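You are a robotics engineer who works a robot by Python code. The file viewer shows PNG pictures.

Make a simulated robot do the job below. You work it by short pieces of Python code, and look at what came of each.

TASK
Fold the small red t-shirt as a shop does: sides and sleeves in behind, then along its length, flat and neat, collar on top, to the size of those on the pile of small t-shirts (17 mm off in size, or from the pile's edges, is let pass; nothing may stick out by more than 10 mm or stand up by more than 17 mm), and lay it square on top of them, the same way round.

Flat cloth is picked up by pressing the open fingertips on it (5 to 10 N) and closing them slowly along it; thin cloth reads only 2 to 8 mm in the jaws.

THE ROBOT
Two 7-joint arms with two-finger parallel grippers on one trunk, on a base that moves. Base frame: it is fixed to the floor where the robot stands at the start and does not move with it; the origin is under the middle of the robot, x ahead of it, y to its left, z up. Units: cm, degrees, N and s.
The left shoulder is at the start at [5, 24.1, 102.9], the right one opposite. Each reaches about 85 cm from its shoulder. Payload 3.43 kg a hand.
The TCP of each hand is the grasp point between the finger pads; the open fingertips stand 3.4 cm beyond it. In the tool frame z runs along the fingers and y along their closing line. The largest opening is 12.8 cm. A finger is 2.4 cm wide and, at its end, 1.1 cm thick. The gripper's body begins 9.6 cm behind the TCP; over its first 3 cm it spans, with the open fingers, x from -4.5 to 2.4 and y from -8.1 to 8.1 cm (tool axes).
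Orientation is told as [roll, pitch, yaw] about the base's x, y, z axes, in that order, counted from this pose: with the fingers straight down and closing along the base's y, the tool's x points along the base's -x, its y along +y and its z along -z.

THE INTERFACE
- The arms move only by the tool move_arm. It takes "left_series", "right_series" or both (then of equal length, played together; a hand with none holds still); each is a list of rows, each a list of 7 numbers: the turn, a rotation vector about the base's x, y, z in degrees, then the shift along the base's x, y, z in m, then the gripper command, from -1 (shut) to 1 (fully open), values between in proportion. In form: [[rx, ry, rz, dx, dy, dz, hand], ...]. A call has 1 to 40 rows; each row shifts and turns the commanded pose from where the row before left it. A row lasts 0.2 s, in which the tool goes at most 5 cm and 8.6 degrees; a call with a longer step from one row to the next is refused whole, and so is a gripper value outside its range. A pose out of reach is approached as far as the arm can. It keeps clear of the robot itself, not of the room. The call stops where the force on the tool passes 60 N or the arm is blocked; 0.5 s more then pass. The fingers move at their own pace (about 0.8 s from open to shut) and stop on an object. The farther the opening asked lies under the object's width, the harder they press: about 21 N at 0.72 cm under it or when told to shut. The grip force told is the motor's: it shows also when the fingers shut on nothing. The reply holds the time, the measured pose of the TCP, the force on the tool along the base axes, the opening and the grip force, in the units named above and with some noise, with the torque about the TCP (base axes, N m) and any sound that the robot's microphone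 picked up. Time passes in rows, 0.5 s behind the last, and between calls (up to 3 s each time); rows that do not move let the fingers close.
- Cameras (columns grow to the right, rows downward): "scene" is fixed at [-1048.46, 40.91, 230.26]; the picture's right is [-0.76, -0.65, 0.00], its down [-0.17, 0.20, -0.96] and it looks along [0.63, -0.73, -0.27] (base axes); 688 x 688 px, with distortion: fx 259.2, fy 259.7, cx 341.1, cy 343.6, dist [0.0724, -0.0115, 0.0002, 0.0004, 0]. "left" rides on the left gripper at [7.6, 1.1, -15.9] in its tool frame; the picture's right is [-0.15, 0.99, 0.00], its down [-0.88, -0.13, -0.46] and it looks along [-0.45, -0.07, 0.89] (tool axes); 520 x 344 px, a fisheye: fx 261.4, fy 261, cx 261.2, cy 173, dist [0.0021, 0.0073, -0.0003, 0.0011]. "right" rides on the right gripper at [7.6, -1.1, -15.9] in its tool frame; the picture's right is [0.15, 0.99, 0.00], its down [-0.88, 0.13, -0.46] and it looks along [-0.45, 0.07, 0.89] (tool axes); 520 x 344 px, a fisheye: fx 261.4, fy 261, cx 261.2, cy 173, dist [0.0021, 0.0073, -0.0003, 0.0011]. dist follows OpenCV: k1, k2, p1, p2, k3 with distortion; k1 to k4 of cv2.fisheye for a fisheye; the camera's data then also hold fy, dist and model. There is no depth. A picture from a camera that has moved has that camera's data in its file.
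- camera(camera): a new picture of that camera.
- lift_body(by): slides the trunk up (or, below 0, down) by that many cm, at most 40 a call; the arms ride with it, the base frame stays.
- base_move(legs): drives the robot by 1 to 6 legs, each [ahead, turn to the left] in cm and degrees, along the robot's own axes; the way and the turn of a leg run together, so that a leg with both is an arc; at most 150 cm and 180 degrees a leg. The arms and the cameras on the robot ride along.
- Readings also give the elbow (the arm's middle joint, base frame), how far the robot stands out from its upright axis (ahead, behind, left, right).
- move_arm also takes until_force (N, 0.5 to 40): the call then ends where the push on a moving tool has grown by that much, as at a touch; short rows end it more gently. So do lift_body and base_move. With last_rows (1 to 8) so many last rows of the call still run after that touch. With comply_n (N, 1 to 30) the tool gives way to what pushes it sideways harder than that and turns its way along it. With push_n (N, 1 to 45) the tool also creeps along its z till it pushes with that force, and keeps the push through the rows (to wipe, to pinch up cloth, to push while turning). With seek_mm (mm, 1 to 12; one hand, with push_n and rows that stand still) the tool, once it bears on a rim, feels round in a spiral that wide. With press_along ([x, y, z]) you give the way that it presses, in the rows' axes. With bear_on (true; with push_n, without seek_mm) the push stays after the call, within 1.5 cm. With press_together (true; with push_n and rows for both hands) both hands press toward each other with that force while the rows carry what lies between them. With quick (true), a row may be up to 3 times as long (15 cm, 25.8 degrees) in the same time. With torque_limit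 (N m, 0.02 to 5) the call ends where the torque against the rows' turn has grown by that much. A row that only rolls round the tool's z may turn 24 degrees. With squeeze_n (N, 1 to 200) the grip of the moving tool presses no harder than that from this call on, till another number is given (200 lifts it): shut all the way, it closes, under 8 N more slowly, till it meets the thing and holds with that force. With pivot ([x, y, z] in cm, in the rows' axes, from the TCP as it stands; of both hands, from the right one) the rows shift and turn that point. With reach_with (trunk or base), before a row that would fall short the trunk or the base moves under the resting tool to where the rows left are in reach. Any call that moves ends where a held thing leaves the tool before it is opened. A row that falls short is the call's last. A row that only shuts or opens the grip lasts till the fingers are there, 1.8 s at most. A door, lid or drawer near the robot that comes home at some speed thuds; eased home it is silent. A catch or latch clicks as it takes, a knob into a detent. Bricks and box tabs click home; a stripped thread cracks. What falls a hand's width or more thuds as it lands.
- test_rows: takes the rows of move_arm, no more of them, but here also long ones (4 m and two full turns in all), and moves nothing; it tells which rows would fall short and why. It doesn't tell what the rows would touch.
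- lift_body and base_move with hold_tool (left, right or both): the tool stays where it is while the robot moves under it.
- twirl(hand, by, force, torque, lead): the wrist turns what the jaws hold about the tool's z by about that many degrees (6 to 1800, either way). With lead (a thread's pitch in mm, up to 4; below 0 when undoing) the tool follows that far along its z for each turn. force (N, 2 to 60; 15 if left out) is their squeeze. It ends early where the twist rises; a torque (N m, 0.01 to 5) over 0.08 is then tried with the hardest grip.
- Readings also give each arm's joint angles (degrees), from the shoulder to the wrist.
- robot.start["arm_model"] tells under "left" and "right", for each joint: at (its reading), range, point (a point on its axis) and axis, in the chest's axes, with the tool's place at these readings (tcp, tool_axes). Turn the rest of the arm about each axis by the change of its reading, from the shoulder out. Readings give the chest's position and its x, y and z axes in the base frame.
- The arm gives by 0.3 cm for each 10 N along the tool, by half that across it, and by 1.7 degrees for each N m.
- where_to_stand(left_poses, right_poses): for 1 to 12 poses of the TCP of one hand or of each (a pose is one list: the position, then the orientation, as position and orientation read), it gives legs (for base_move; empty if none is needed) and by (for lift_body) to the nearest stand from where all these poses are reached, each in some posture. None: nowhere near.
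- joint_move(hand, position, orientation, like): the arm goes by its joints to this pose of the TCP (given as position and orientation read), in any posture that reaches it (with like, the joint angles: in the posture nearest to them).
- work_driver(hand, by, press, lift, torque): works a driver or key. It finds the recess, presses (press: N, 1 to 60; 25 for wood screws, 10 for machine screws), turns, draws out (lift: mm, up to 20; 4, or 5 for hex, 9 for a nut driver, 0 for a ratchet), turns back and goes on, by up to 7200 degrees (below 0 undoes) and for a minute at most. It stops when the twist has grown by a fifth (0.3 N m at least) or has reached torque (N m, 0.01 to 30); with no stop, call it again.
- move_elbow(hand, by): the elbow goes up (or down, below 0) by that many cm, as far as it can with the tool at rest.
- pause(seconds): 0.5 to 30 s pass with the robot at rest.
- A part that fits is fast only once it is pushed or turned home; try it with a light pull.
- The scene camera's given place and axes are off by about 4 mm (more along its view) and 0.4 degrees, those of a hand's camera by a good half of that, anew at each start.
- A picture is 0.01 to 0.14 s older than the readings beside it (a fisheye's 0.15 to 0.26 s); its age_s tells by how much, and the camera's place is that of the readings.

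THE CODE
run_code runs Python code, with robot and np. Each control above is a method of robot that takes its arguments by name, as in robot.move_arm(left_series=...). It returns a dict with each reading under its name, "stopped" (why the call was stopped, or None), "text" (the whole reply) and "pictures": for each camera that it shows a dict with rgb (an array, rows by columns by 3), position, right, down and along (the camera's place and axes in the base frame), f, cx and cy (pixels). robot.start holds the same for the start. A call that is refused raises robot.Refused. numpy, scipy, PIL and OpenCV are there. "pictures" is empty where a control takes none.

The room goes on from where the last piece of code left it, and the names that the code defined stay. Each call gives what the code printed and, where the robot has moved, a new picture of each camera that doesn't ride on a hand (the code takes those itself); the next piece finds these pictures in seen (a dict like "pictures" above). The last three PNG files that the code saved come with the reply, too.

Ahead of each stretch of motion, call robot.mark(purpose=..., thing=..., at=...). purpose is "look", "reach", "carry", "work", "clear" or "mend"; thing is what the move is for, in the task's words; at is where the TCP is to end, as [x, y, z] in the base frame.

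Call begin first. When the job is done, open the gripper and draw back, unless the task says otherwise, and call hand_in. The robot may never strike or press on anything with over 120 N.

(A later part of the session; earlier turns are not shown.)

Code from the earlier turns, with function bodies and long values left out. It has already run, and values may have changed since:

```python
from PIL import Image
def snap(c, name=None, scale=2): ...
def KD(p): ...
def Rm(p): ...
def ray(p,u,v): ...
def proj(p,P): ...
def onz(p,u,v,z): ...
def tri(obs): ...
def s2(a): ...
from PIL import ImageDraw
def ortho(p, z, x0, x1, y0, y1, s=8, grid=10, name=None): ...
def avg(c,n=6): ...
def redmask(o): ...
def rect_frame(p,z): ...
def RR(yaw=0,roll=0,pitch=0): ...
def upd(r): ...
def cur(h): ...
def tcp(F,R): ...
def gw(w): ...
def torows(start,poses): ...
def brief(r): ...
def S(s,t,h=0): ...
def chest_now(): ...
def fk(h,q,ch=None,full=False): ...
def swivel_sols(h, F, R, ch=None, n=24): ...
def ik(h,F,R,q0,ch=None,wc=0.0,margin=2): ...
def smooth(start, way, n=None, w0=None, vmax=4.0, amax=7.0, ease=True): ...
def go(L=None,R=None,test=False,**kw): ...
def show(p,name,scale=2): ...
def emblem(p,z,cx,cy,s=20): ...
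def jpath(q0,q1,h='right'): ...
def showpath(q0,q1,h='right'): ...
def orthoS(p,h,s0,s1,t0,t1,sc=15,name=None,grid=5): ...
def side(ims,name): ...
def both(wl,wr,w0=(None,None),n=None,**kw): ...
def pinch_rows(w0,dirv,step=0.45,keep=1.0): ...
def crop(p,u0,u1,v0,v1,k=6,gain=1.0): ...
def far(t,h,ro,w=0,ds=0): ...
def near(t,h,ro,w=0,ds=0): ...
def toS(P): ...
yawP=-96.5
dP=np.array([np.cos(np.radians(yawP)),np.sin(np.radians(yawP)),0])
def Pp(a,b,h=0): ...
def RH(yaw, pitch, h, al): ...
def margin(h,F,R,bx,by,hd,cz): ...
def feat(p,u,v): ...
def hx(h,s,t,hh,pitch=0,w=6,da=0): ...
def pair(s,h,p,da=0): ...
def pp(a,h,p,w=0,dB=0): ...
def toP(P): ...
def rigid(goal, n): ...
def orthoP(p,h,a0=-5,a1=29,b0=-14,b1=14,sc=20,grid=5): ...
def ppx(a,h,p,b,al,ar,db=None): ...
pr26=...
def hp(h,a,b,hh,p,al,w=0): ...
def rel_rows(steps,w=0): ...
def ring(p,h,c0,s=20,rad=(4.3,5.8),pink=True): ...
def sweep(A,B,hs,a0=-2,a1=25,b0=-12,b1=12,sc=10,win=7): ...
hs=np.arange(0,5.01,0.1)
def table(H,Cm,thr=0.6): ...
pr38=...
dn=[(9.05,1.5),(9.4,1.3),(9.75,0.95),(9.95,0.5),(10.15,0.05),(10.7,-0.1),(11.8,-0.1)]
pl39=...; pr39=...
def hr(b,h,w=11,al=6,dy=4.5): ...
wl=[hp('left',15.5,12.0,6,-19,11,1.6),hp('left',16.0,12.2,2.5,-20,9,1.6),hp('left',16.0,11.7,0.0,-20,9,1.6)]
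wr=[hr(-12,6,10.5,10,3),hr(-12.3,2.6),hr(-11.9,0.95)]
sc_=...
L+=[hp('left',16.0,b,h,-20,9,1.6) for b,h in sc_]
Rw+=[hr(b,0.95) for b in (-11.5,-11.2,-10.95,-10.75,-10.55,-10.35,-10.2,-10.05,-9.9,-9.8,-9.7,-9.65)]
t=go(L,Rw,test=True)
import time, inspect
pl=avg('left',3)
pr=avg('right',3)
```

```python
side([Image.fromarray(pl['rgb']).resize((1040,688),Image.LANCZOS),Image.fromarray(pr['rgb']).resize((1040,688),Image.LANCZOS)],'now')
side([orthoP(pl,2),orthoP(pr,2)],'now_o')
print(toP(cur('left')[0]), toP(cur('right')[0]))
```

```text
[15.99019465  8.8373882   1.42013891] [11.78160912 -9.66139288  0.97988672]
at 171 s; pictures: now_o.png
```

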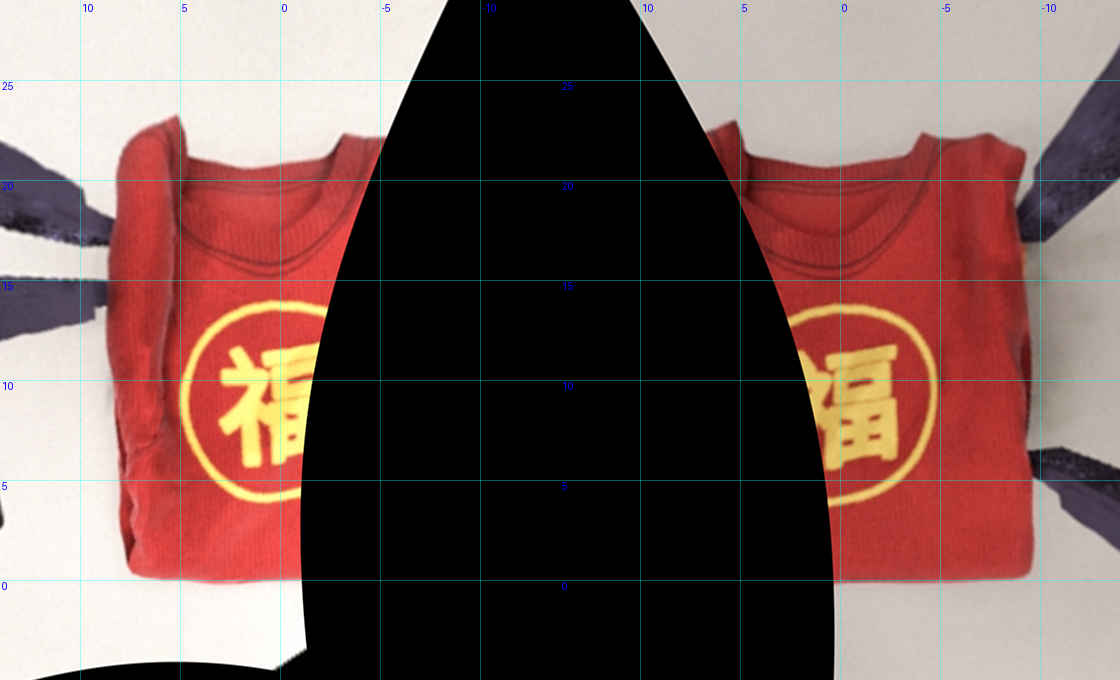

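```python
wl=[hp('left',16.0,b,h,-20,9,1.6) for b,h in [(9.05,1.4),(9.4,1.3),(9.75,0.95),(9.95,0.5),(10.15,0.05),(10.7,-0.1),(11.8,-0.1)]]
wr=[hr(b,0.95) for b in (-9.65,-9.65,-9.65,-9.65,-9.9,-10.7,-12.0)]
L2,R2=None,None
t=go(wl,wr,test=True)
print([toP(p[0]).round(2) for p in wl])
```

```text
every row is in reach
[array([16.  ,  9.05,  1.4 ]), array([16. ,  9.4,  1.3]), array([16.  ,  9.75,  0.95]), array([16.  ,  9.95,  0.5 ]), array([16.  , 10.15,  0.05]), array([16. , 10.7, -0.1]), array([16. , 11.8, -0.1])]
at 171 s; pictures: scene
```

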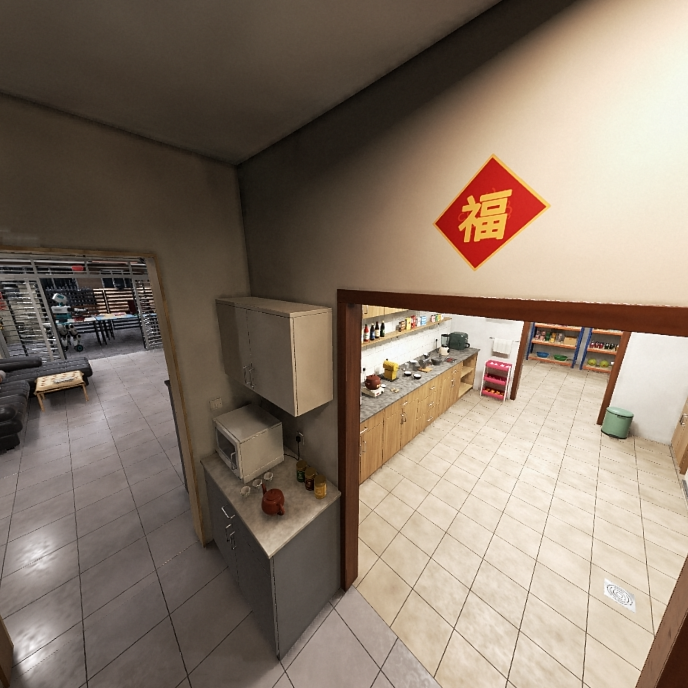

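```python
robot.mark(purpose="clear", thing="small red t-shirt", at=[float(x) for x in tcp(*hp('left',13,9,11,-16,15,8)[:2])])
upL=smooth(wl[-1][:2],[hp('left',15.5,13,3,-20,11,4),hp('left',13,9,11,-16,15,8)],n=10,w0=1.6)
upR=smooth(wr[-1][:2],[hp('right',15,-12.6,4,-5,12,10),hp('right',13,-9.5,11,-6,18,8)],n=10,w0=11)
t=go(wl+upL,wr+upR,test=True)
if 'every row' in t:
    r=go(wl+upL,wr+upR)
    pl=avg('left',5); pr=avg('right',5)
    side([orthoP(pl,2),orthoP(pr,2)],'o40')
    side([Image.fromarray(pl['rgb']).resize((1040,688),Image.LANCZOS),Image.fromarray(pr['rgb']).resize((1040,688),Image.LANCZOS)],'raw40')
    pl40,pr40=pl,pr
    hs=np.arange(-0.5,5.01,0.1)
    table(*sweep(pl,pr,hs))
```

```text
every row is in reach
stopped None t 175.4
left tip [ 69.11 -67.28  94.21] ori [-16.6, 14.4, -10.5] F [-1.3, -1.0, 0.1] w 7.99 grip 0.1 j [92.2, 20.8, -94.4, 53.5, -66.6, 78.3, -112.4] el [68.8, -31.9, 120.0]
right tip [ 50.8  -65.22  94.3 ] ori [6.3, 17.5, 175.4] F [-1.0, -1.3, -0.1] w 7.91 grip 0.1 j [86.2, 25.4, -84.2, 111.5, -108.4, 87.1, 45.3] el [18.8, -79.3, 117.3]
         9    8    7    6    5    4    3    2    1    0   -1   -2   -3   -4   -5   -6   -7   -8   -9  -10
  22   0.7  1.2  1.7  1.9  1.9  2.0  2.0  2.0  2.4  3.4    .    . -0.1    .  1.7  2.4  3.0    .    .    .
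  20     .  1.6 -0.5  2.5  2.5  2.3  2.1  2.0  2.4  3.4  3.0    .  1.6  1.8  1.8  2.4    .    .    .    .
  18     .    .    .  2.9  2.8  2.8  2.9  3.4  3.7  5.0  1.2  1.6  1.8  1.9    .    .    .    .    .    .
  16     .    .    .    .  2.9  3.0  3.1  3.3  3.5    .    .  1.8  2.0    .    .    .    .    . -0.2 -0.2
  14     .    .    .    .  1.8  1.5  1.1    .    .  3.6  3.2  3.0  2.9  2.8    .    .    .    .    .    .
  12     .    .    .    .  2.2  2.1  2.1  2.4  2.4  3.9  3.2  2.8  2.7  2.6  2.4    .    .    .    .    .
  10     .    .    .    .  2.4  2.4  2.5  2.4  2.3    .    .  2.6  2.5  2.4    .    .    .    .    .    .
   8     .    .    .    .  2.5  2.5  2.6  2.7  2.9    .    .  2.3  2.4  2.5    .    .    .    .    .    .
   6     .    .    .    .  2.7  2.9  3.1  3.2  3.2  3.1  2.5  2.2  2.3    .    .    .    .    .    .    .
   4     .  0.5  0.5    .    .    .  3.5  3.8  4.1  4.5  0.9  1.4  1.7    .    .    .    .    .    .    .
   2     .  0.6  0.6  0.6    .    .  2.9  4.0  3.9  3.5  2.5    .    .    .    .    .    .    .    .    .
   0     .    .    .    .  0.3  1.2  2.3  2.3  2.1  1.9  0.6  0.3 -0.3    .    .    .    .    .    .    .
at 175 s; pictures: scene, o40.png
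```

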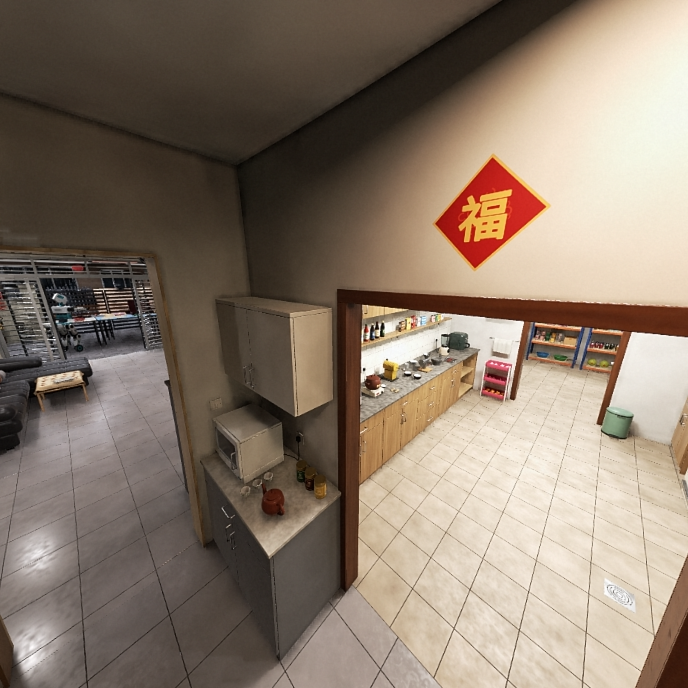

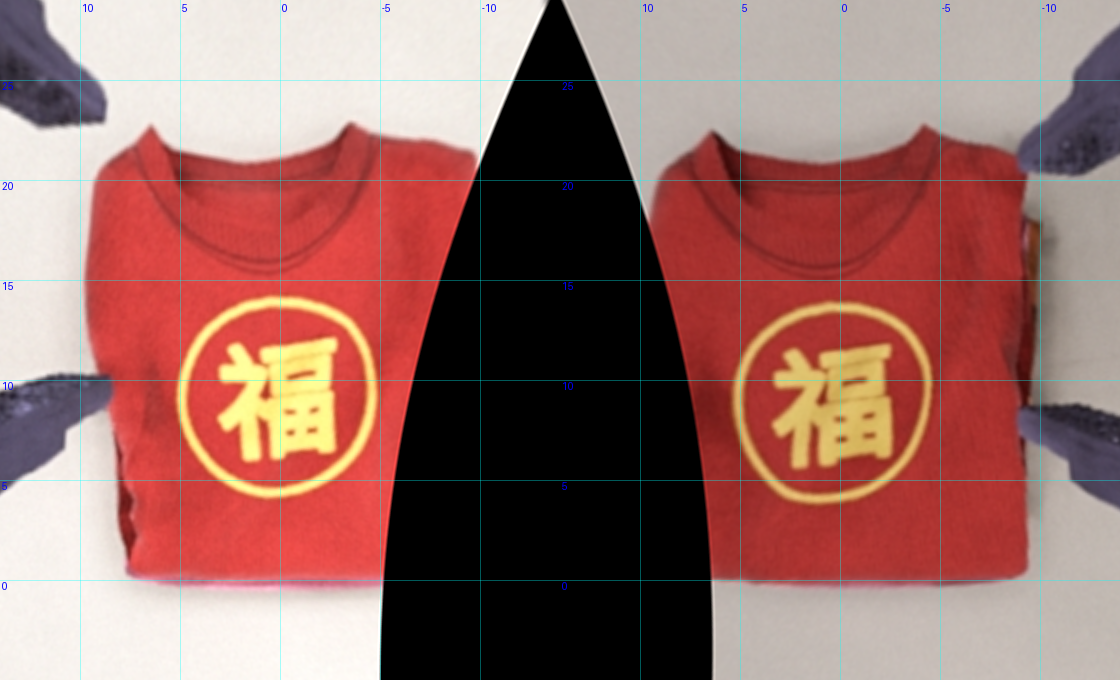

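```python
pl=avg('left',6); pr=avg('right',6)
pl40,pr40=pl,pr
side([orthoP(pl39,2,-3,26,0,13,sc=30,grid=1),orthoP(pl40,2,-3,26,0,13,sc=30,grid=1),orthoP(pr39,2,-3,26,-13,0,sc=30,grid=1),orthoP(pr40,2,-3,26,-13,0,sc=30,grid=1)],'cmp40')
side([Image.fromarray(pl['rgb']).resize((1040,688),Image.LANCZOS),Image.fromarray(pr['rgb']).resize((1040,688),Image.LANCZOS)],'raw40b')
print(toP(pl['position']),toP(pr['position']),toP(pl39['position']),toP(pr39['position']))
```

```text
[ 6.19365957  6.50294403 30.46      ] [ 9.64441723 -8.06003202 31.56      ] [ 6.21214641  6.60569731 30.5       ] [ 9.6051795  -8.24566715 31.54      ]
at 175 s; pictures: cmp40.png
```

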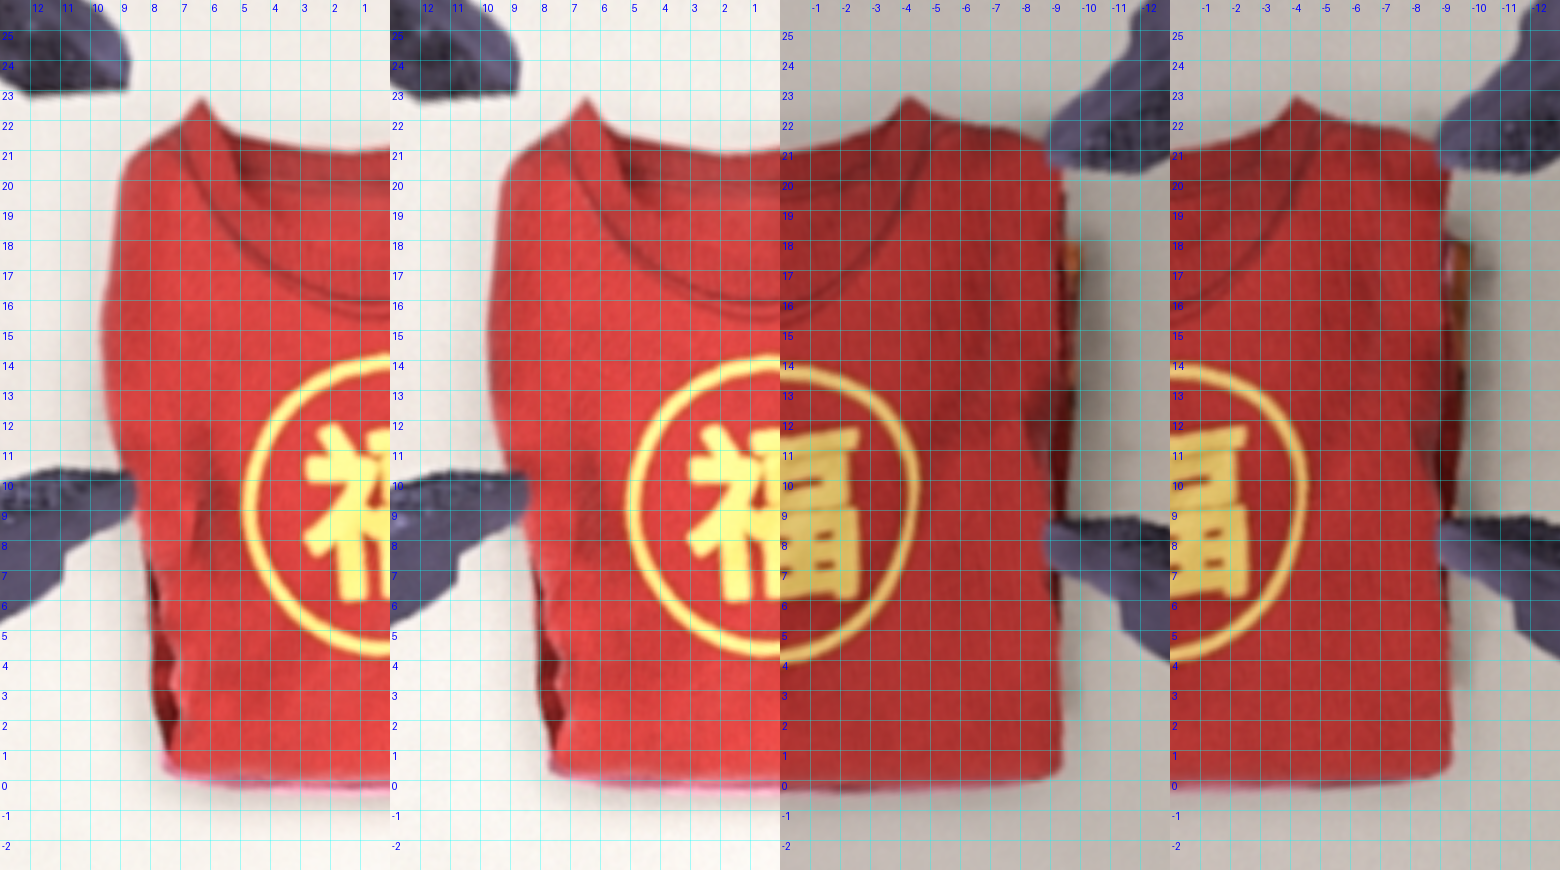

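View /tmp

```text
4.0K	/tmp
```

```python
try:
    out=ring(pl40,pr40); print(out if out is None else np.round(out,2))
except Exception as e: print('err',e)
side([Image.fromarray(pl40['rgb']).resize((1040,688),Image.LANCZOS)],'rawL')
side([Image.fromarray(pr40['rgb']).resize((1040,688),Image.LANCZOS)],'rawR')
```

```text
err ring() missing 1 required positional argument: 'c0'
at 175 s; pictures: rawL.png, rawR.png
```

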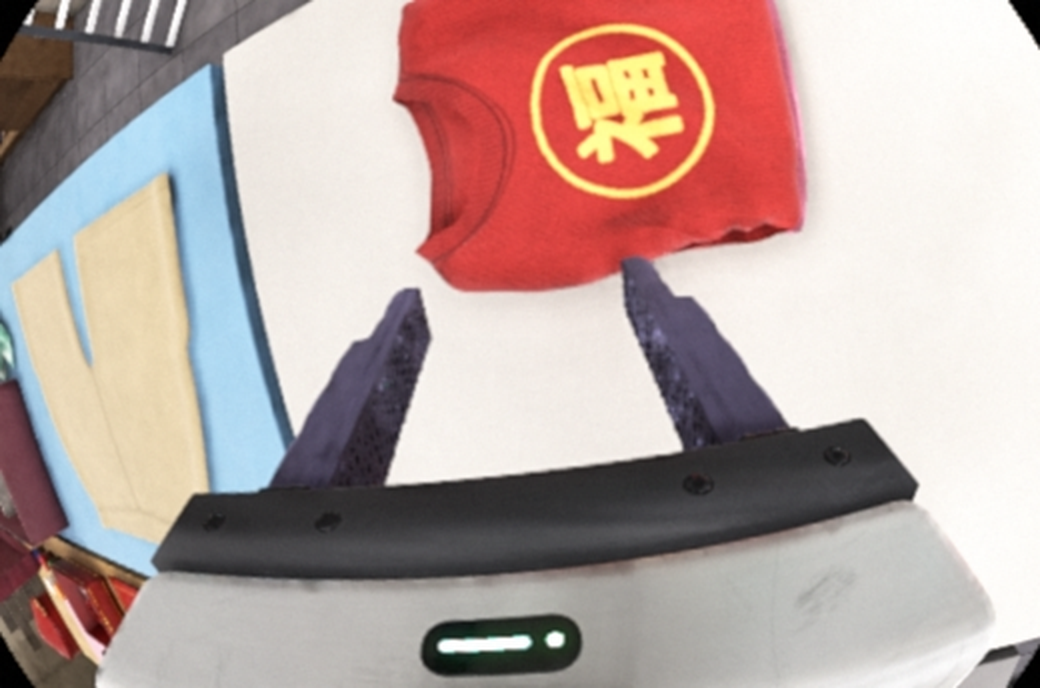

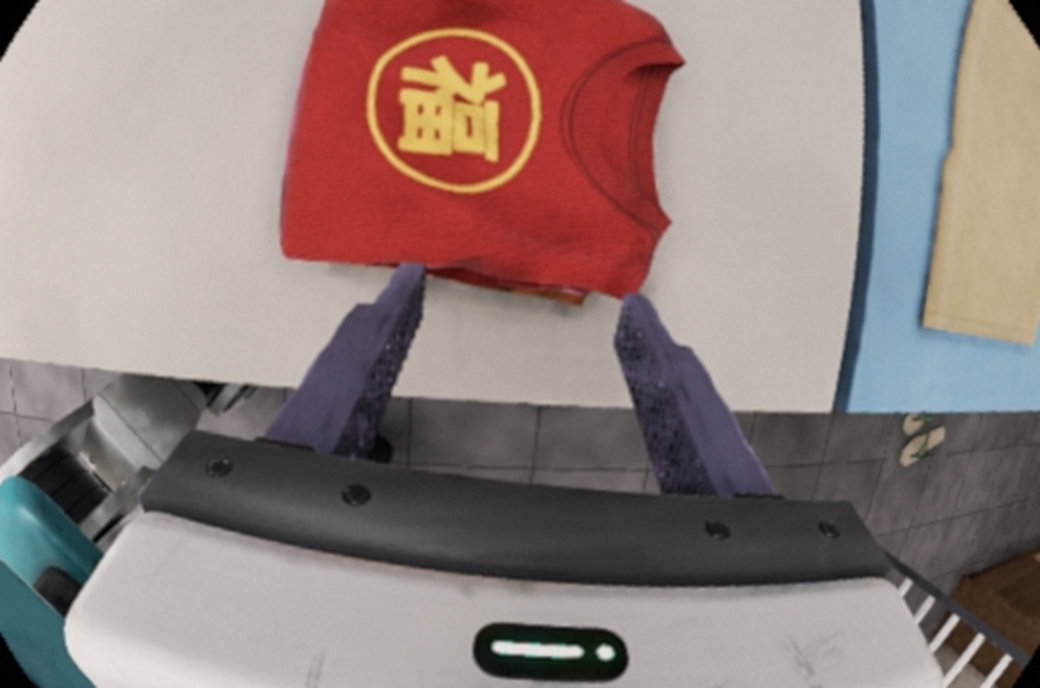

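```python
for k,v in list(globals().items()):
    if isinstance(v,dict) and 'rgb' in v and 'position' in v and k[:2] in('pl','pr') and k[2:].isdigit() and int(k[2:])>=26:
        print(k, toP(np.array(v['position'])).round(1))
```

```text
pl26 [ 5.1  6.6 30.7]
pr26 [ 4.9 -8.4 31.1]
pl27 [ 7.3  4.  20.4]
pr27 [ 8.8 -3.4 21.5]
pl28 [ 7.8  2.8 20.5]
pr28 [ 8.6 -4.4 21.5]
pl29 [ 8.4  8.2 18.3]
pr29 [12.  -8.2 19.7]
pl30 [ 8.4  5.6 18.3]
pr30 [12.1 -6.1 19.7]
pl31 [ 8.4  4.7 20.1]
pr31 [12.  -5.8 20.9]
pl32 [ 5.5  7.4 28.8]
pr32 [ 9.6 -8.7 30.1]
pl33 [ 6.7 -1.8 22.4]
pr33 [ 13.8 -15.1  21. ]
pl34 [ 6.6 -1.8 22.4]
pr34 [ 13.9 -13.1  21.1]
pl35 [10.1 -4.1 22.3]
pr35 [ 13.9 -13.1  21.1]
pl36 [10.  -5.5 22.1]
pr36 [ 13.8 -13.1  21.1]
pl37 [ 6.2  6.5 30.4]
pr37 [ 9.5 -8.2 31.5]
pl38 [ 8.1  4.3 20.4]
pr38 [13.3 -5.9 21.4]
pl39 [ 6.2  6.6 30.5]
pr39 [ 9.6 -8.2 31.5]
pl40 [ 6.2  6.5 30.5]
pr40 [ 9.6 -8.1 31.6]
at 175 s; pictures: none, as the robot has not moved
```

```python
ims=[]
for k in ('pl26','pr26','pl32','pr32','pl37','pr37','pl40','pr40'):
    im=orthoP(globals()[k],2.4,-2,25,-12,12,sc=16); ImageDraw.Draw(im).text((150,15),k,fill=(0,0,0)); ims.append(im)
o=Image.new('RGB',(4*ims[0].width,2*ims[0].height))
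for i,im in enumerate(ims): o.paste(im,((i//2)*im.width,(i%2)*im.height))
o.save('hist.png')
for n in (26,32,37,40):
    print(n); H,Cm=sweep(globals()[f'pl{n}'],globals()[f'pr{n}'],np.arange(0.5,5.01,0.1))
    for a in (14,12,10,8,6,5,4,3):
        i=int((25-a)*10); print(f'{a:4d} ',' '.join((f'{H[i,int((12-b)*10)]:4.1f}' if Cm[i,int((12-b)*10)]>0.6 else '   .') for b in range(7,-7,-1)))
```

```text
26
  14     .  2.5  2.5  2.1  1.5  1.2  2.7  3.0  2.8  2.6  2.5  2.4    .    .
  12     .  2.7  2.8  2.7  2.4  2.2  0.5  2.6  2.5  2.5  2.5  2.4    .    .
  10     .  2.6  2.7  2.9  2.6  2.4  2.2  2.2  2.4  2.4  2.4  2.3    .    .
   8   4.8  4.7  2.7  2.8  2.7  2.6  2.5  2.3  2.3  2.3  2.4  2.3    .    .
   6     .    .    .  3.2  3.1  3.1  3.0  2.5  2.5  2.5  2.5    .    .    .
   5     .    .    .  3.5  3.4  3.2  3.0  2.4  2.5  2.6  2.6    .    .    .
   4     .    .    .  3.5  3.7  3.8  2.0  2.1  2.4  2.6  2.5    .    .    .
   3     .    .    .    .  3.7  4.1  1.8  2.0  2.3  2.5    .    .    .    .
32
  14     .    .    .  3.2  3.1  3.2  3.1  3.0  2.9  2.9  3.0    .    .    .
  12     .    .    .  3.3  3.3  3.1  3.0  3.0  2.9  3.0  3.2    .    .    .
  10     .    .    .  3.3  3.4  3.1  2.9  2.9  3.0  3.1  3.1    .    .    .
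   8     .  4.2    .  3.3  3.5  3.4  3.3  3.2  3.0  3.0  2.9  2.9  2.9  2.9
   6     .    .    .    .  3.7  3.6  3.6  3.5  3.3  3.2    .  3.2  3.1  3.0
   5     .    .    .    .  3.9  3.9  3.8  3.7  3.3  3.1    .    .    .    .
   4     .    .    .    .  3.8  4.0  4.0  4.0  3.1    .    .    .    .    .
   3     .    .    .    .    .  3.9  4.0  4.0  2.7    .    .    .    .    .
37
  14     .    .  1.7  1.5  1.1  0.5    .  3.7  3.2  2.9  2.8  2.7    .    .
  12   1.6    .  2.2  2.1  1.9  2.2  2.2  2.4  3.3  2.8  2.6  2.5  2.4    .
  10     .    .  2.4  2.4  2.4  2.3  2.2  2.2    .  2.5  2.4  2.3  2.2    .
   8     .    .  2.5  2.5  2.5  2.6  2.9    .    .  2.2  2.2  2.4  5.0  5.0
   6     .    .  2.5  2.7  2.8  3.0  3.1  3.1  2.6  2.2  2.2  2.3    .    .
   5   1.2    .    .  2.8  3.1  3.4  3.6  4.7  1.1  1.6  2.0    .    .    .
   4   1.2  1.3    .    .  3.3  3.6  3.9  4.3    .  1.2  1.6    .    .    .
   3   1.2  1.2  1.2    .  3.5  3.7  4.0  4.3    .  0.9  0.9    .    .    .
40
  14     .    .  1.8  1.5  1.1    .    .  3.6  3.2  3.0  2.9  2.8    .    .
  12     .    .  2.3  2.1  2.1  2.4  2.4  3.9  3.2  2.8  2.7  2.6  2.4    .
  10     .    .  2.4  2.4  2.5  2.4  2.3    .    .  2.6  2.5  2.4    .    .
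   8     .    .  2.5  2.5  2.6  2.7  2.9    .    .  2.3  2.4  2.5    .    .
   6     .    .  2.7  2.9  3.1  3.2  3.2  3.1  2.5  2.2  2.3    .    .    .
   5     .    .    .  3.1  3.3  3.6  3.8  4.6  1.3  1.8  2.1    .    .    .
   4   0.5    .    .    .  3.5  3.8  4.0  4.5  0.9  1.4  1.7    .    .    .
   3   0.5  0.6    .    .  3.5  3.8  4.1  4.3    .  1.0    .    .    .    .
at 175 s; pictures: hist.png
```

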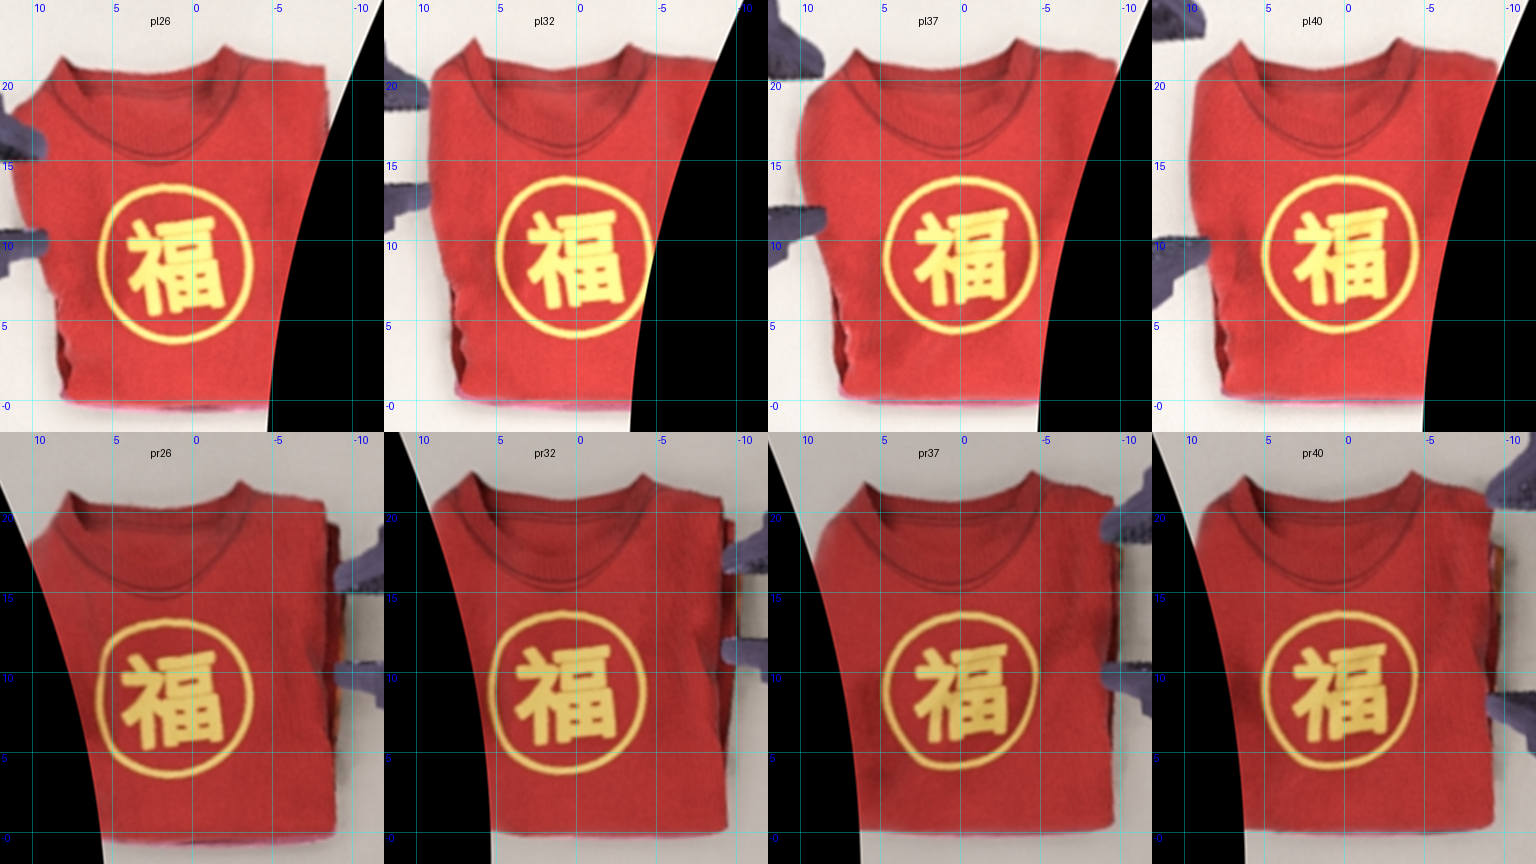

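```python
def shifted(p,da):
    q=dict(p); q['position']=np.array(p['position'])+da*dP; return q
hs=np.arange(0.5,5.01,0.1)
for n in (26,32,37,40):
    A,B=globals()[f'pl{n}'],globals()[f'pr{n}']; best=None
    for da in np.arange(-0.6,0.81,0.1):
        H,Cm=sweep(A,shifted(B,da),np.arange(1.5,4.01,0.1),a0=4,a1=14,b0=-4,b1=5)
        s=Cm[20:80,15:75].mean()
        if best is None or s>best[0]: best=(s,da)
    print(n,np.round(best,3))
    H,Cm=sweep(A,shifted(B,best[1]),hs,win=6)
    for a in (20,18,16,14,12,10,8,6,5,4,3):
        i=int((25-a)*10); print(f'{a:4d} ',' '.join((f'{H[i,int((12-b)*10)]:4.1f}' if Cm[i,int((12-b)*10)]>0.7 else '   .') for b in range(7,-7,-1)))
```

```text
26 [0.941 0.1  ]
  20   2.1  2.2  2.5  2.6  2.7  0.8  0.5  0.9    .    .  1.7  1.8  2.5  2.6
  18   2.3  2.4    .  4.2  4.2  3.9  1.6    .    .  2.1  2.0    .    .    .
  16   2.5  2.7  2.8  2.8  2.7  1.7  1.9  2.1  2.2  2.3  2.5    .    .    .
  14     .    .  2.8  2.6  2.1  1.9  2.3  2.4  2.3  2.3  2.3  2.4    .    .
  12     .  2.8  2.9  2.8  2.6  2.3  2.0  2.2  2.3  2.3  2.4  2.3    .    .
  10     .  2.6  2.7  2.9  2.5  2.3  2.2  2.3  2.4  2.3  2.3  2.3    .    .
   8   4.7  4.7  2.7  2.9  2.7  2.6  2.5  2.3  2.3  2.3  2.4  2.4    .    .
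   6     .    .    .  3.1  3.0  3.1  3.0  2.6  2.6  2.6  2.6    .    .    .
   5     .    .    .  3.4  3.2  3.1  3.0  2.7  2.8  2.8  2.7    .    .    .
   4     .    .    .  3.3  3.4  3.4  2.7  2.6  2.8  2.8  2.7    .    .    .
   3     .    .    .    .  3.3  3.4  2.6  2.6  2.7  2.8    .    .    .    .
32 [0.931 0.1  ]
  20   0.5    .    .    .  1.7  1.5  1.5  1.5  1.7  2.0  2.2  2.3  2.3    .
  18     .    .  2.9    .    .  2.9  2.6    .  2.6  2.6  2.6  2.6    .    .
  16     .    .  2.9  3.0  3.1  3.2  3.0  2.8  2.8  2.8  2.8    .    .    .
  14     .    .    .  3.4  3.4  3.0  2.6  2.6  2.6  2.7  2.8    .    .    .
  12     .    .    .  3.5  3.4  3.1  2.9  2.6  2.7  2.9  3.1    .    .    .
  10     .    .    .  3.3  3.4  3.0  2.9  2.8  3.0  3.0  3.1    .    .    .
   8     .  4.2    .  3.3  3.5  3.4  3.3  3.1  2.9  3.0  2.9  2.9  2.9  2.9
   6     .    .    .    .  3.7  3.6  3.6  3.5  3.2  3.2    .    .  3.2    .
   5     .    .    .    .  3.7  3.7  3.6  3.5  3.5  3.4    .    .    .    .
   4     .    .    .    .  3.7  3.7  3.6  3.5  3.4    .    .    .    .    .
   3     .    .    .    .    .  3.7  3.6  3.4  2.9    .    .    .    .    .
37 [0.924 0.2  ]
  20     .  1.9  2.0  1.9  1.3  1.2  1.3  1.6  2.1  2.3  1.8  1.8  1.9  2.0
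  18     .  2.2  2.2  2.2    .  2.8  2.9  2.2  1.9  2.0  2.1  2.1  2.1    .
  16     .  2.3  2.3  2.4  2.5  2.5  2.5  2.3  2.1  2.1  2.2  2.3    .    .
  14     .    .  2.5  2.3  2.1  1.9  2.3  2.3  2.2  2.3  2.3  2.4  2.2    .
  12   1.5    .  2.4  2.4  2.3  2.2  2.1  2.1  2.3  2.4  2.4  2.3  2.2    .
  10     .    .  2.5  2.5  2.4  2.3  2.2  2.2  2.5  2.5  2.4  2.3  2.2    .
   8     .    .  2.4  2.4  2.4  2.6  2.8  2.9  2.7  2.2  2.2  2.6    .    .
   6     .    .  2.3  2.5  2.6  2.9  3.1  3.0  2.6  2.3  2.5    .    .    .
   5     .    .    .  2.6  2.8  3.0  3.1  2.9  2.4  2.4  2.6    .    .    .
   4   1.2  1.2    .  2.7  3.0  3.1  3.0  2.8  2.3  2.4  2.3    .    .    .
   3   1.2  1.2    .    .    .  3.1  2.9  2.7  2.2  2.4    .    .    .    .
40 [0.934 0.2  ]
  20   2.7  2.4  2.3    .  1.5  1.3  1.4  1.8  2.6  1.9  1.9  2.0  2.1    .
  18     .  2.7  2.6  2.5    .    .  3.3  2.2  1.8  2.0  2.2  2.2    .    .
  16     .    .  2.6  2.6  2.6  2.6  2.5  2.2  2.0  2.1  2.3  2.5    .    .
  14     .    .  2.6  2.4  2.2  2.2  2.5  2.4  2.4  2.4  2.5  2.5    .    .
  12     .    .  2.5  2.5  2.4  2.3  2.2  2.2  2.5  2.5  2.5  2.4  2.3    .
  10     .    .  2.5  2.5  2.5  2.3  2.3  2.3  2.7  2.6  2.5  2.3    .    .
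   8     .    .  2.4  2.4  2.6  2.8  2.9  2.9  2.5  2.3  2.4  2.6    .    .
   6     .    .  2.5  2.7  2.8  3.1  3.1  3.0  2.5  2.5  2.6    .    .    .
   5     .    .    .  2.8  3.0  3.1  3.1  2.9  2.4  2.6  2.7    .    .    .
   4     .    .    .  2.8  3.1  3.2  3.1  2.8  2.4  2.6  2.4    .    .    .
   3     .    .    .    .  3.1  3.1  2.9  2.7  2.5  2.6    .    .    .    .
at 175 s; pictures: none, as the robot has not moved
```

```python
def edge(p,h,sidesign,As,sc=40):
    o=np.array(orthoP(p,h,-2,25,-13,13,sc=sc,grid=0)).astype(float)
    red=(o[...,0]-o[...,1])/(o[...,0]+o[...,1]+1)
    out=[]
    for a in As:
        row=red[int((25-a)*sc)-3:int((25-a)*sc)+4].mean(0); bs=13-(np.arange(row.size)+.5)/sc
        k=np.nonzero(row>0.25)[0]
        out.append(np.nan if not len(k) else (bs[k[0]] if sidesign>0 else bs[k[-1]]))
    return np.array(out)
As=np.arange(1,21.1,1)
print('a   ',' '.join(f'{a:5.0f}' for a in As))
for n in (32,37,39,40):
    print(n,'L',' '.join(f'{x:5.1f}' for x in edge(globals()[f'pl{n}'],1.5,1,As)))
    print(n,'R',' '.join(f'{x:5.1f}' for x in edge(globals()[f'pr{n}'],1.5,-1,As)))
im=orthoP(pr40,0.8,5,23,-12,-6,sc=50,grid=1); a=np.array(im).astype(float); im=Image.fromarray((255*(a/255)**0.55).astype(np.uint8))
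im2=orthoP(pr38,0.8,5,23,-12,-6,sc=50,grid=1); a=np.array(im2).astype(float); im2=Image.fromarray((255*(a/255)**0.55).astype(np.uint8))
im3=orthoP(pr26,0.8,5,23,-12,-6,sc=50,grid=1); a=np.array(im3).astype(float); im3=Image.fromarray((255*(a/255)**0.55).astype(np.uint8))
side([im3,im2,im],'redge')
import linecache
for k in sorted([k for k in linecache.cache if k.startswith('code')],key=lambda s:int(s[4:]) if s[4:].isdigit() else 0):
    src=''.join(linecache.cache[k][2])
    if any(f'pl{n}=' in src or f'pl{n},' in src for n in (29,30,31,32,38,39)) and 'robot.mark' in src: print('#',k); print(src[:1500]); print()
```

```text
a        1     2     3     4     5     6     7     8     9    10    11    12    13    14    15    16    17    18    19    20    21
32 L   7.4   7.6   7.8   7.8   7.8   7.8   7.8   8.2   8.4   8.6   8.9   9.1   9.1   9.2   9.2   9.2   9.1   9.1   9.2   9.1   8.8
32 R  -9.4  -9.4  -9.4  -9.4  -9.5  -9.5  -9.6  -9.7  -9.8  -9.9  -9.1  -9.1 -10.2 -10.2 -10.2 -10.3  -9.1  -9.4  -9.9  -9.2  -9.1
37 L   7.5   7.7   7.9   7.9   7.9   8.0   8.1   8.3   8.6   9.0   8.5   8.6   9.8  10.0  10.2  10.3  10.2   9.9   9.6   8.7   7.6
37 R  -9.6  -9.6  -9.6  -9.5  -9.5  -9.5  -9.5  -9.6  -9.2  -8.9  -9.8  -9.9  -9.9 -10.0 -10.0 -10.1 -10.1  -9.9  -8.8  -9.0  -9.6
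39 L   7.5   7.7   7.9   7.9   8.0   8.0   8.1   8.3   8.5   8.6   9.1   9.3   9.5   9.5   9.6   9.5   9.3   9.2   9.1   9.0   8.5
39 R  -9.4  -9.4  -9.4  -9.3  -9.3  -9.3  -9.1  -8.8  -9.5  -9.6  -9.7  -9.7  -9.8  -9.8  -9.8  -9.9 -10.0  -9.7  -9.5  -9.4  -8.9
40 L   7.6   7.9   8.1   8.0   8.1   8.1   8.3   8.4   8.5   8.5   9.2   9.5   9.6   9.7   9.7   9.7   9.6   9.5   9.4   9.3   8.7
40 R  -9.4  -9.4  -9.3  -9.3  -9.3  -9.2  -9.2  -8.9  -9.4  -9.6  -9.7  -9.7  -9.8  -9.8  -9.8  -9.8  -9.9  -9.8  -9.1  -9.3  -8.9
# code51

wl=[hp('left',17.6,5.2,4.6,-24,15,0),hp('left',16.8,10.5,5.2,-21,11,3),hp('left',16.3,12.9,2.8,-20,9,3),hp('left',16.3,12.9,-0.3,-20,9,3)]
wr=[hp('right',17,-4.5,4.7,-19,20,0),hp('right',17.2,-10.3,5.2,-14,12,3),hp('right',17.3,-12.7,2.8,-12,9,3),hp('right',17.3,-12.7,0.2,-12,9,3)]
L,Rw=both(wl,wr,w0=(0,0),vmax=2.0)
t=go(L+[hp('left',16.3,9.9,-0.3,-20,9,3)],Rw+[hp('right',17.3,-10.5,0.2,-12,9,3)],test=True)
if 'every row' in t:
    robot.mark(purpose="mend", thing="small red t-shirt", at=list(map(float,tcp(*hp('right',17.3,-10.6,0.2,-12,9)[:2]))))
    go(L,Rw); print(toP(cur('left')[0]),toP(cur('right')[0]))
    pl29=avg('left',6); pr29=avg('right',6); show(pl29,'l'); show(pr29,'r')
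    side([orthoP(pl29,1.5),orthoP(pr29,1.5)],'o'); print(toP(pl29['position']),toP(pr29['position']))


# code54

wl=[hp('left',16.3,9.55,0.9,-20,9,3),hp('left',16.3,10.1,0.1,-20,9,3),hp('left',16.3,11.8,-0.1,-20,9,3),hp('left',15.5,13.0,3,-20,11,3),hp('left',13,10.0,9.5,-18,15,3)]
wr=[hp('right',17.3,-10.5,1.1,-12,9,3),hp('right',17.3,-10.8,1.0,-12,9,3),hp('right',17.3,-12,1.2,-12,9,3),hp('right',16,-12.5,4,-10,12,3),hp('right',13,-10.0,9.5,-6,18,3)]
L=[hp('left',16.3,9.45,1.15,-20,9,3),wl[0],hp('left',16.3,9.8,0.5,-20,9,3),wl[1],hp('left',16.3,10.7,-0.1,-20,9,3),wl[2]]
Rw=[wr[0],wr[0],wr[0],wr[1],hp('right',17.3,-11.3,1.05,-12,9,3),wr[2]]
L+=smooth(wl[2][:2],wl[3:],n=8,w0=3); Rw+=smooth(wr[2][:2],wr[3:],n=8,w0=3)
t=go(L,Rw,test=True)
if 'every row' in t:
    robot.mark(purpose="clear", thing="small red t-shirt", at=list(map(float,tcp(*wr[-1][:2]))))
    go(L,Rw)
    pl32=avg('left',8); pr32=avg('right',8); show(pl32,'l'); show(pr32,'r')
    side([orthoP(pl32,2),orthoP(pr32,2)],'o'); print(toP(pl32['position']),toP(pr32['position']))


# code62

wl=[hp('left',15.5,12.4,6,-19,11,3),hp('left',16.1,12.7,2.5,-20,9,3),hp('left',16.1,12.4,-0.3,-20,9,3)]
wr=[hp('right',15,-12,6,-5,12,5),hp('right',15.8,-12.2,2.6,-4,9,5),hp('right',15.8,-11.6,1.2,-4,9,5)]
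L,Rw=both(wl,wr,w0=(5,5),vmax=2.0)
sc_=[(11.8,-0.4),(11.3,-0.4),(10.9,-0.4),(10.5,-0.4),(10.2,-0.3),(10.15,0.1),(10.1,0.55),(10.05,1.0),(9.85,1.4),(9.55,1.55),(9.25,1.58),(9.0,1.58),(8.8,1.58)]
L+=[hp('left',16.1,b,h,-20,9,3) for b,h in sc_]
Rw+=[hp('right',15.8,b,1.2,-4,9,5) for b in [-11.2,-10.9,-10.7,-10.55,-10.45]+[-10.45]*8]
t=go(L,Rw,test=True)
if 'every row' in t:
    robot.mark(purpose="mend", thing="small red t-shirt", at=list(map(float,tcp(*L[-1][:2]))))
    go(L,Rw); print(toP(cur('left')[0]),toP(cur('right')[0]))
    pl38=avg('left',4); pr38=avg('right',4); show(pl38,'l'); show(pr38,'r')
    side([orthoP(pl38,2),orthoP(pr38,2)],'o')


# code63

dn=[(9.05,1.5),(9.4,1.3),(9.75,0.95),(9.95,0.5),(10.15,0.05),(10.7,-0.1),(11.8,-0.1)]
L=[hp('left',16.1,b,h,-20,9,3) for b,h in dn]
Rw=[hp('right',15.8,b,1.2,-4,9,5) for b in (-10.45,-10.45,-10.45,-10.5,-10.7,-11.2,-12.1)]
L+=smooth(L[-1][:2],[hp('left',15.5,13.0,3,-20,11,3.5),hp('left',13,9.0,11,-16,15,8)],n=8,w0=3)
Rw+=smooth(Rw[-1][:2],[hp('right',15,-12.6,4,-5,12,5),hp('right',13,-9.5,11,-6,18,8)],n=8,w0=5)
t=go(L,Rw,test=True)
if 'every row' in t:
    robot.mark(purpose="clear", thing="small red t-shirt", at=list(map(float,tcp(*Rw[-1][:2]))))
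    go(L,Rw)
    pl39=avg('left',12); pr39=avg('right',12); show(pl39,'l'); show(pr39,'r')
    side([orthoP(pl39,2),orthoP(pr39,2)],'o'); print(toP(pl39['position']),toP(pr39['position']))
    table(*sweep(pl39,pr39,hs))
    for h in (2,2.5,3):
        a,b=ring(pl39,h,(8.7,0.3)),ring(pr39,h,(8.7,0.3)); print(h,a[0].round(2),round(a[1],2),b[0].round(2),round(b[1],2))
at 175 s; pictures: redge.png
```

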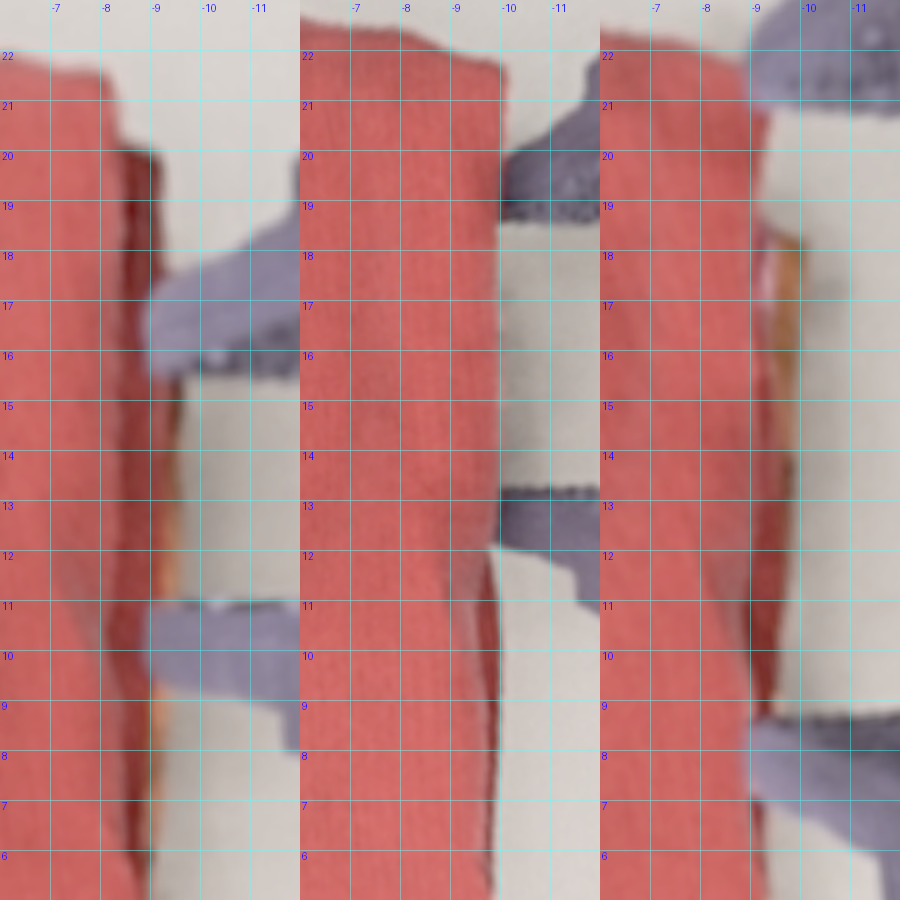

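```python
def hq(a,b,h,w,dy=0,al=6): return (Pp(a,b,h),RH(yawP+dy,0,'right',al),w)
app=smooth(cur('right'),[hp('right',9.2,-11.8,4.5,-2,10,8.5),hq(7.3,-11.9,1.3,8.5,-1),hq(7.3,-11.3,0.5,8.5,-1)],w0=8,vmax=2.5)
push=[hq(7.3,b,h,8.5,-1) for b,h in [(-10.9,0.5),(-10.55,0.55),(-10.25,0.75),(-9.95,0.9),(-9.7,0.92),(-9.5,0.92),(-9.35,0.92)]]
t=go(None,app+push,test=True)
if 'every row' in t:
    robot.mark(purpose="mend", thing="small red t-shirt", at=list(map(float,tcp(*push[-1][:2]))))
    r=go(None,app+push)
    print(toP(cur('right')[0]))
    pl41=avg('left',5); pr41=avg('right',5)
    side([orthoP(pl41,2),orthoP(pr41,1.5)],'o')
    print('L',' '.join(f'{x:5.1f}' for x in edge(pl41,1.5,1,As)))
    print('R',' '.join(f'{x:5.1f}' for x in edge(pr41,1.5,-1,As)))
```

```text
every row is in reach
stopped None t 178.7
left tip [ 69.12 -67.29  94.23] ori [-16.7, 14.4, -10.5] F [-0.9, -1.1, -0.1] w 7.99 grip 0.0 j [92.2, 20.8, -94.4, 53.4, -66.6, 78.3, -112.5] el [68.8, -31.9, 120.0]
right tip [ 51.64 -59.59  84.22] ori [-0.1, 6.4, 172.6] F [-2.4, -0.4, 2.0] w 8.42 grip 0.0 j [77.5, 14.2, -90.3, 97.3, -106.9, 83.7, 45.3] el [23.7, -76.0, 112.4]
[ 7.29232806 -9.29765016  0.92119422]
L   8.1   8.3   8.5   8.5   8.6   8.6   8.6   8.8   8.6   8.5   9.6   9.8  10.0  10.0  10.1  10.0   9.9   9.8   9.7   9.6   9.1
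R  -8.6  -8.7  -8.9  -8.8  -8.9  -8.8  -8.8  -8.8  -8.9  -8.8  -8.8  -9.0  -8.9  -9.0  -9.1  -9.1  -9.1  -9.1  -9.1  -9.2  -9.5
at 179 s; pictures: scene, o.png
```

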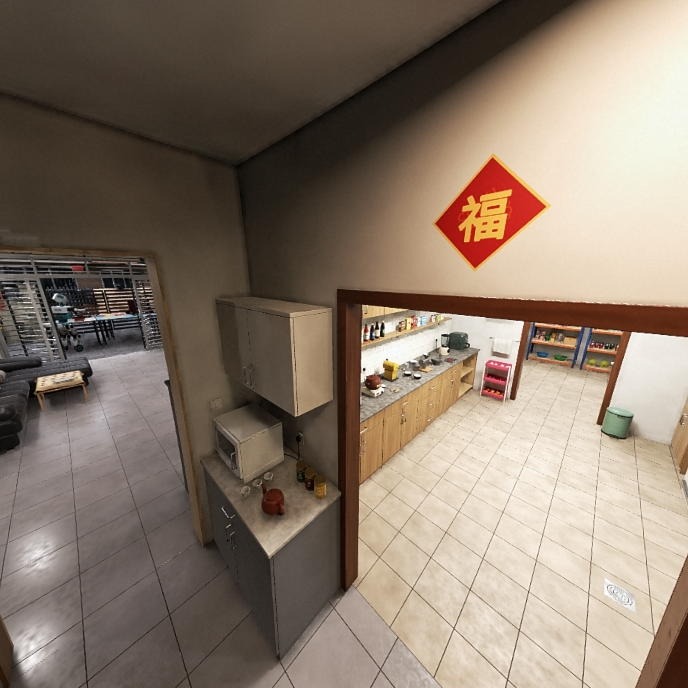

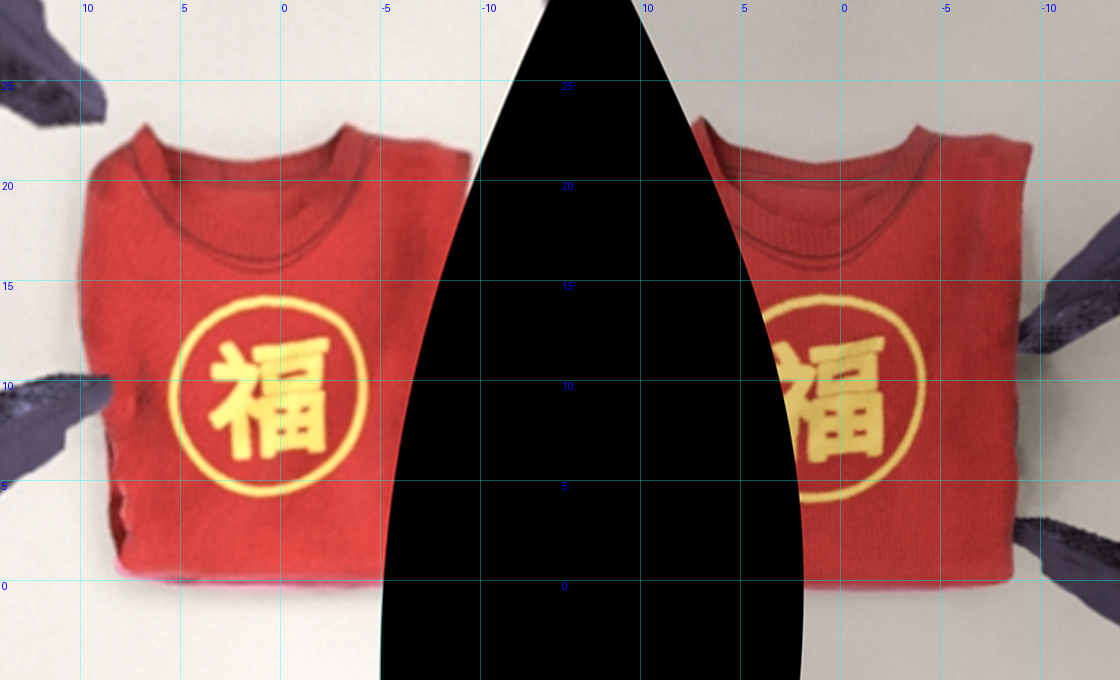

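```python
pl41=avg('left',12)
def gam(im,g=1.0): 
    a=np.array(im).astype(float); return Image.fromarray((255*(a/255)**g).astype(np.uint8))
ims=[gam(orthoP(p,0.3,-3,6,-6,11,sc=45,grid=1),2.0) for p in (pl40,pl41)]
o=Image.new('RGB',(ims[0].width*2,ims[0].height+600))
o.paste(ims[0],(0,0)); o.paste(ims[1],(ims[0].width,0))
for i,p in enumerate((pl40,pl41)):
    a=np.array(orthoP(p,-3.1,-5,27,-8,16,sc=18,grid=0)).astype(float).mean(-1); ref=np.median(a[:30,:100])
    o.paste(Image.fromarray(np.clip((a/ref-0.75)/0.3*255,0,255).astype(np.uint8)).convert('RGB'),(i*ims[0].width,ims[0].height))
o.save('cmp.png'); print(toP(pl40['position']),toP(pl41['position']))
```

```text
[ 6.19365957  6.50294403 30.46      ] [ 6.19252754  6.51287975 30.47      ]
at 179 s; pictures: cmp.png
```

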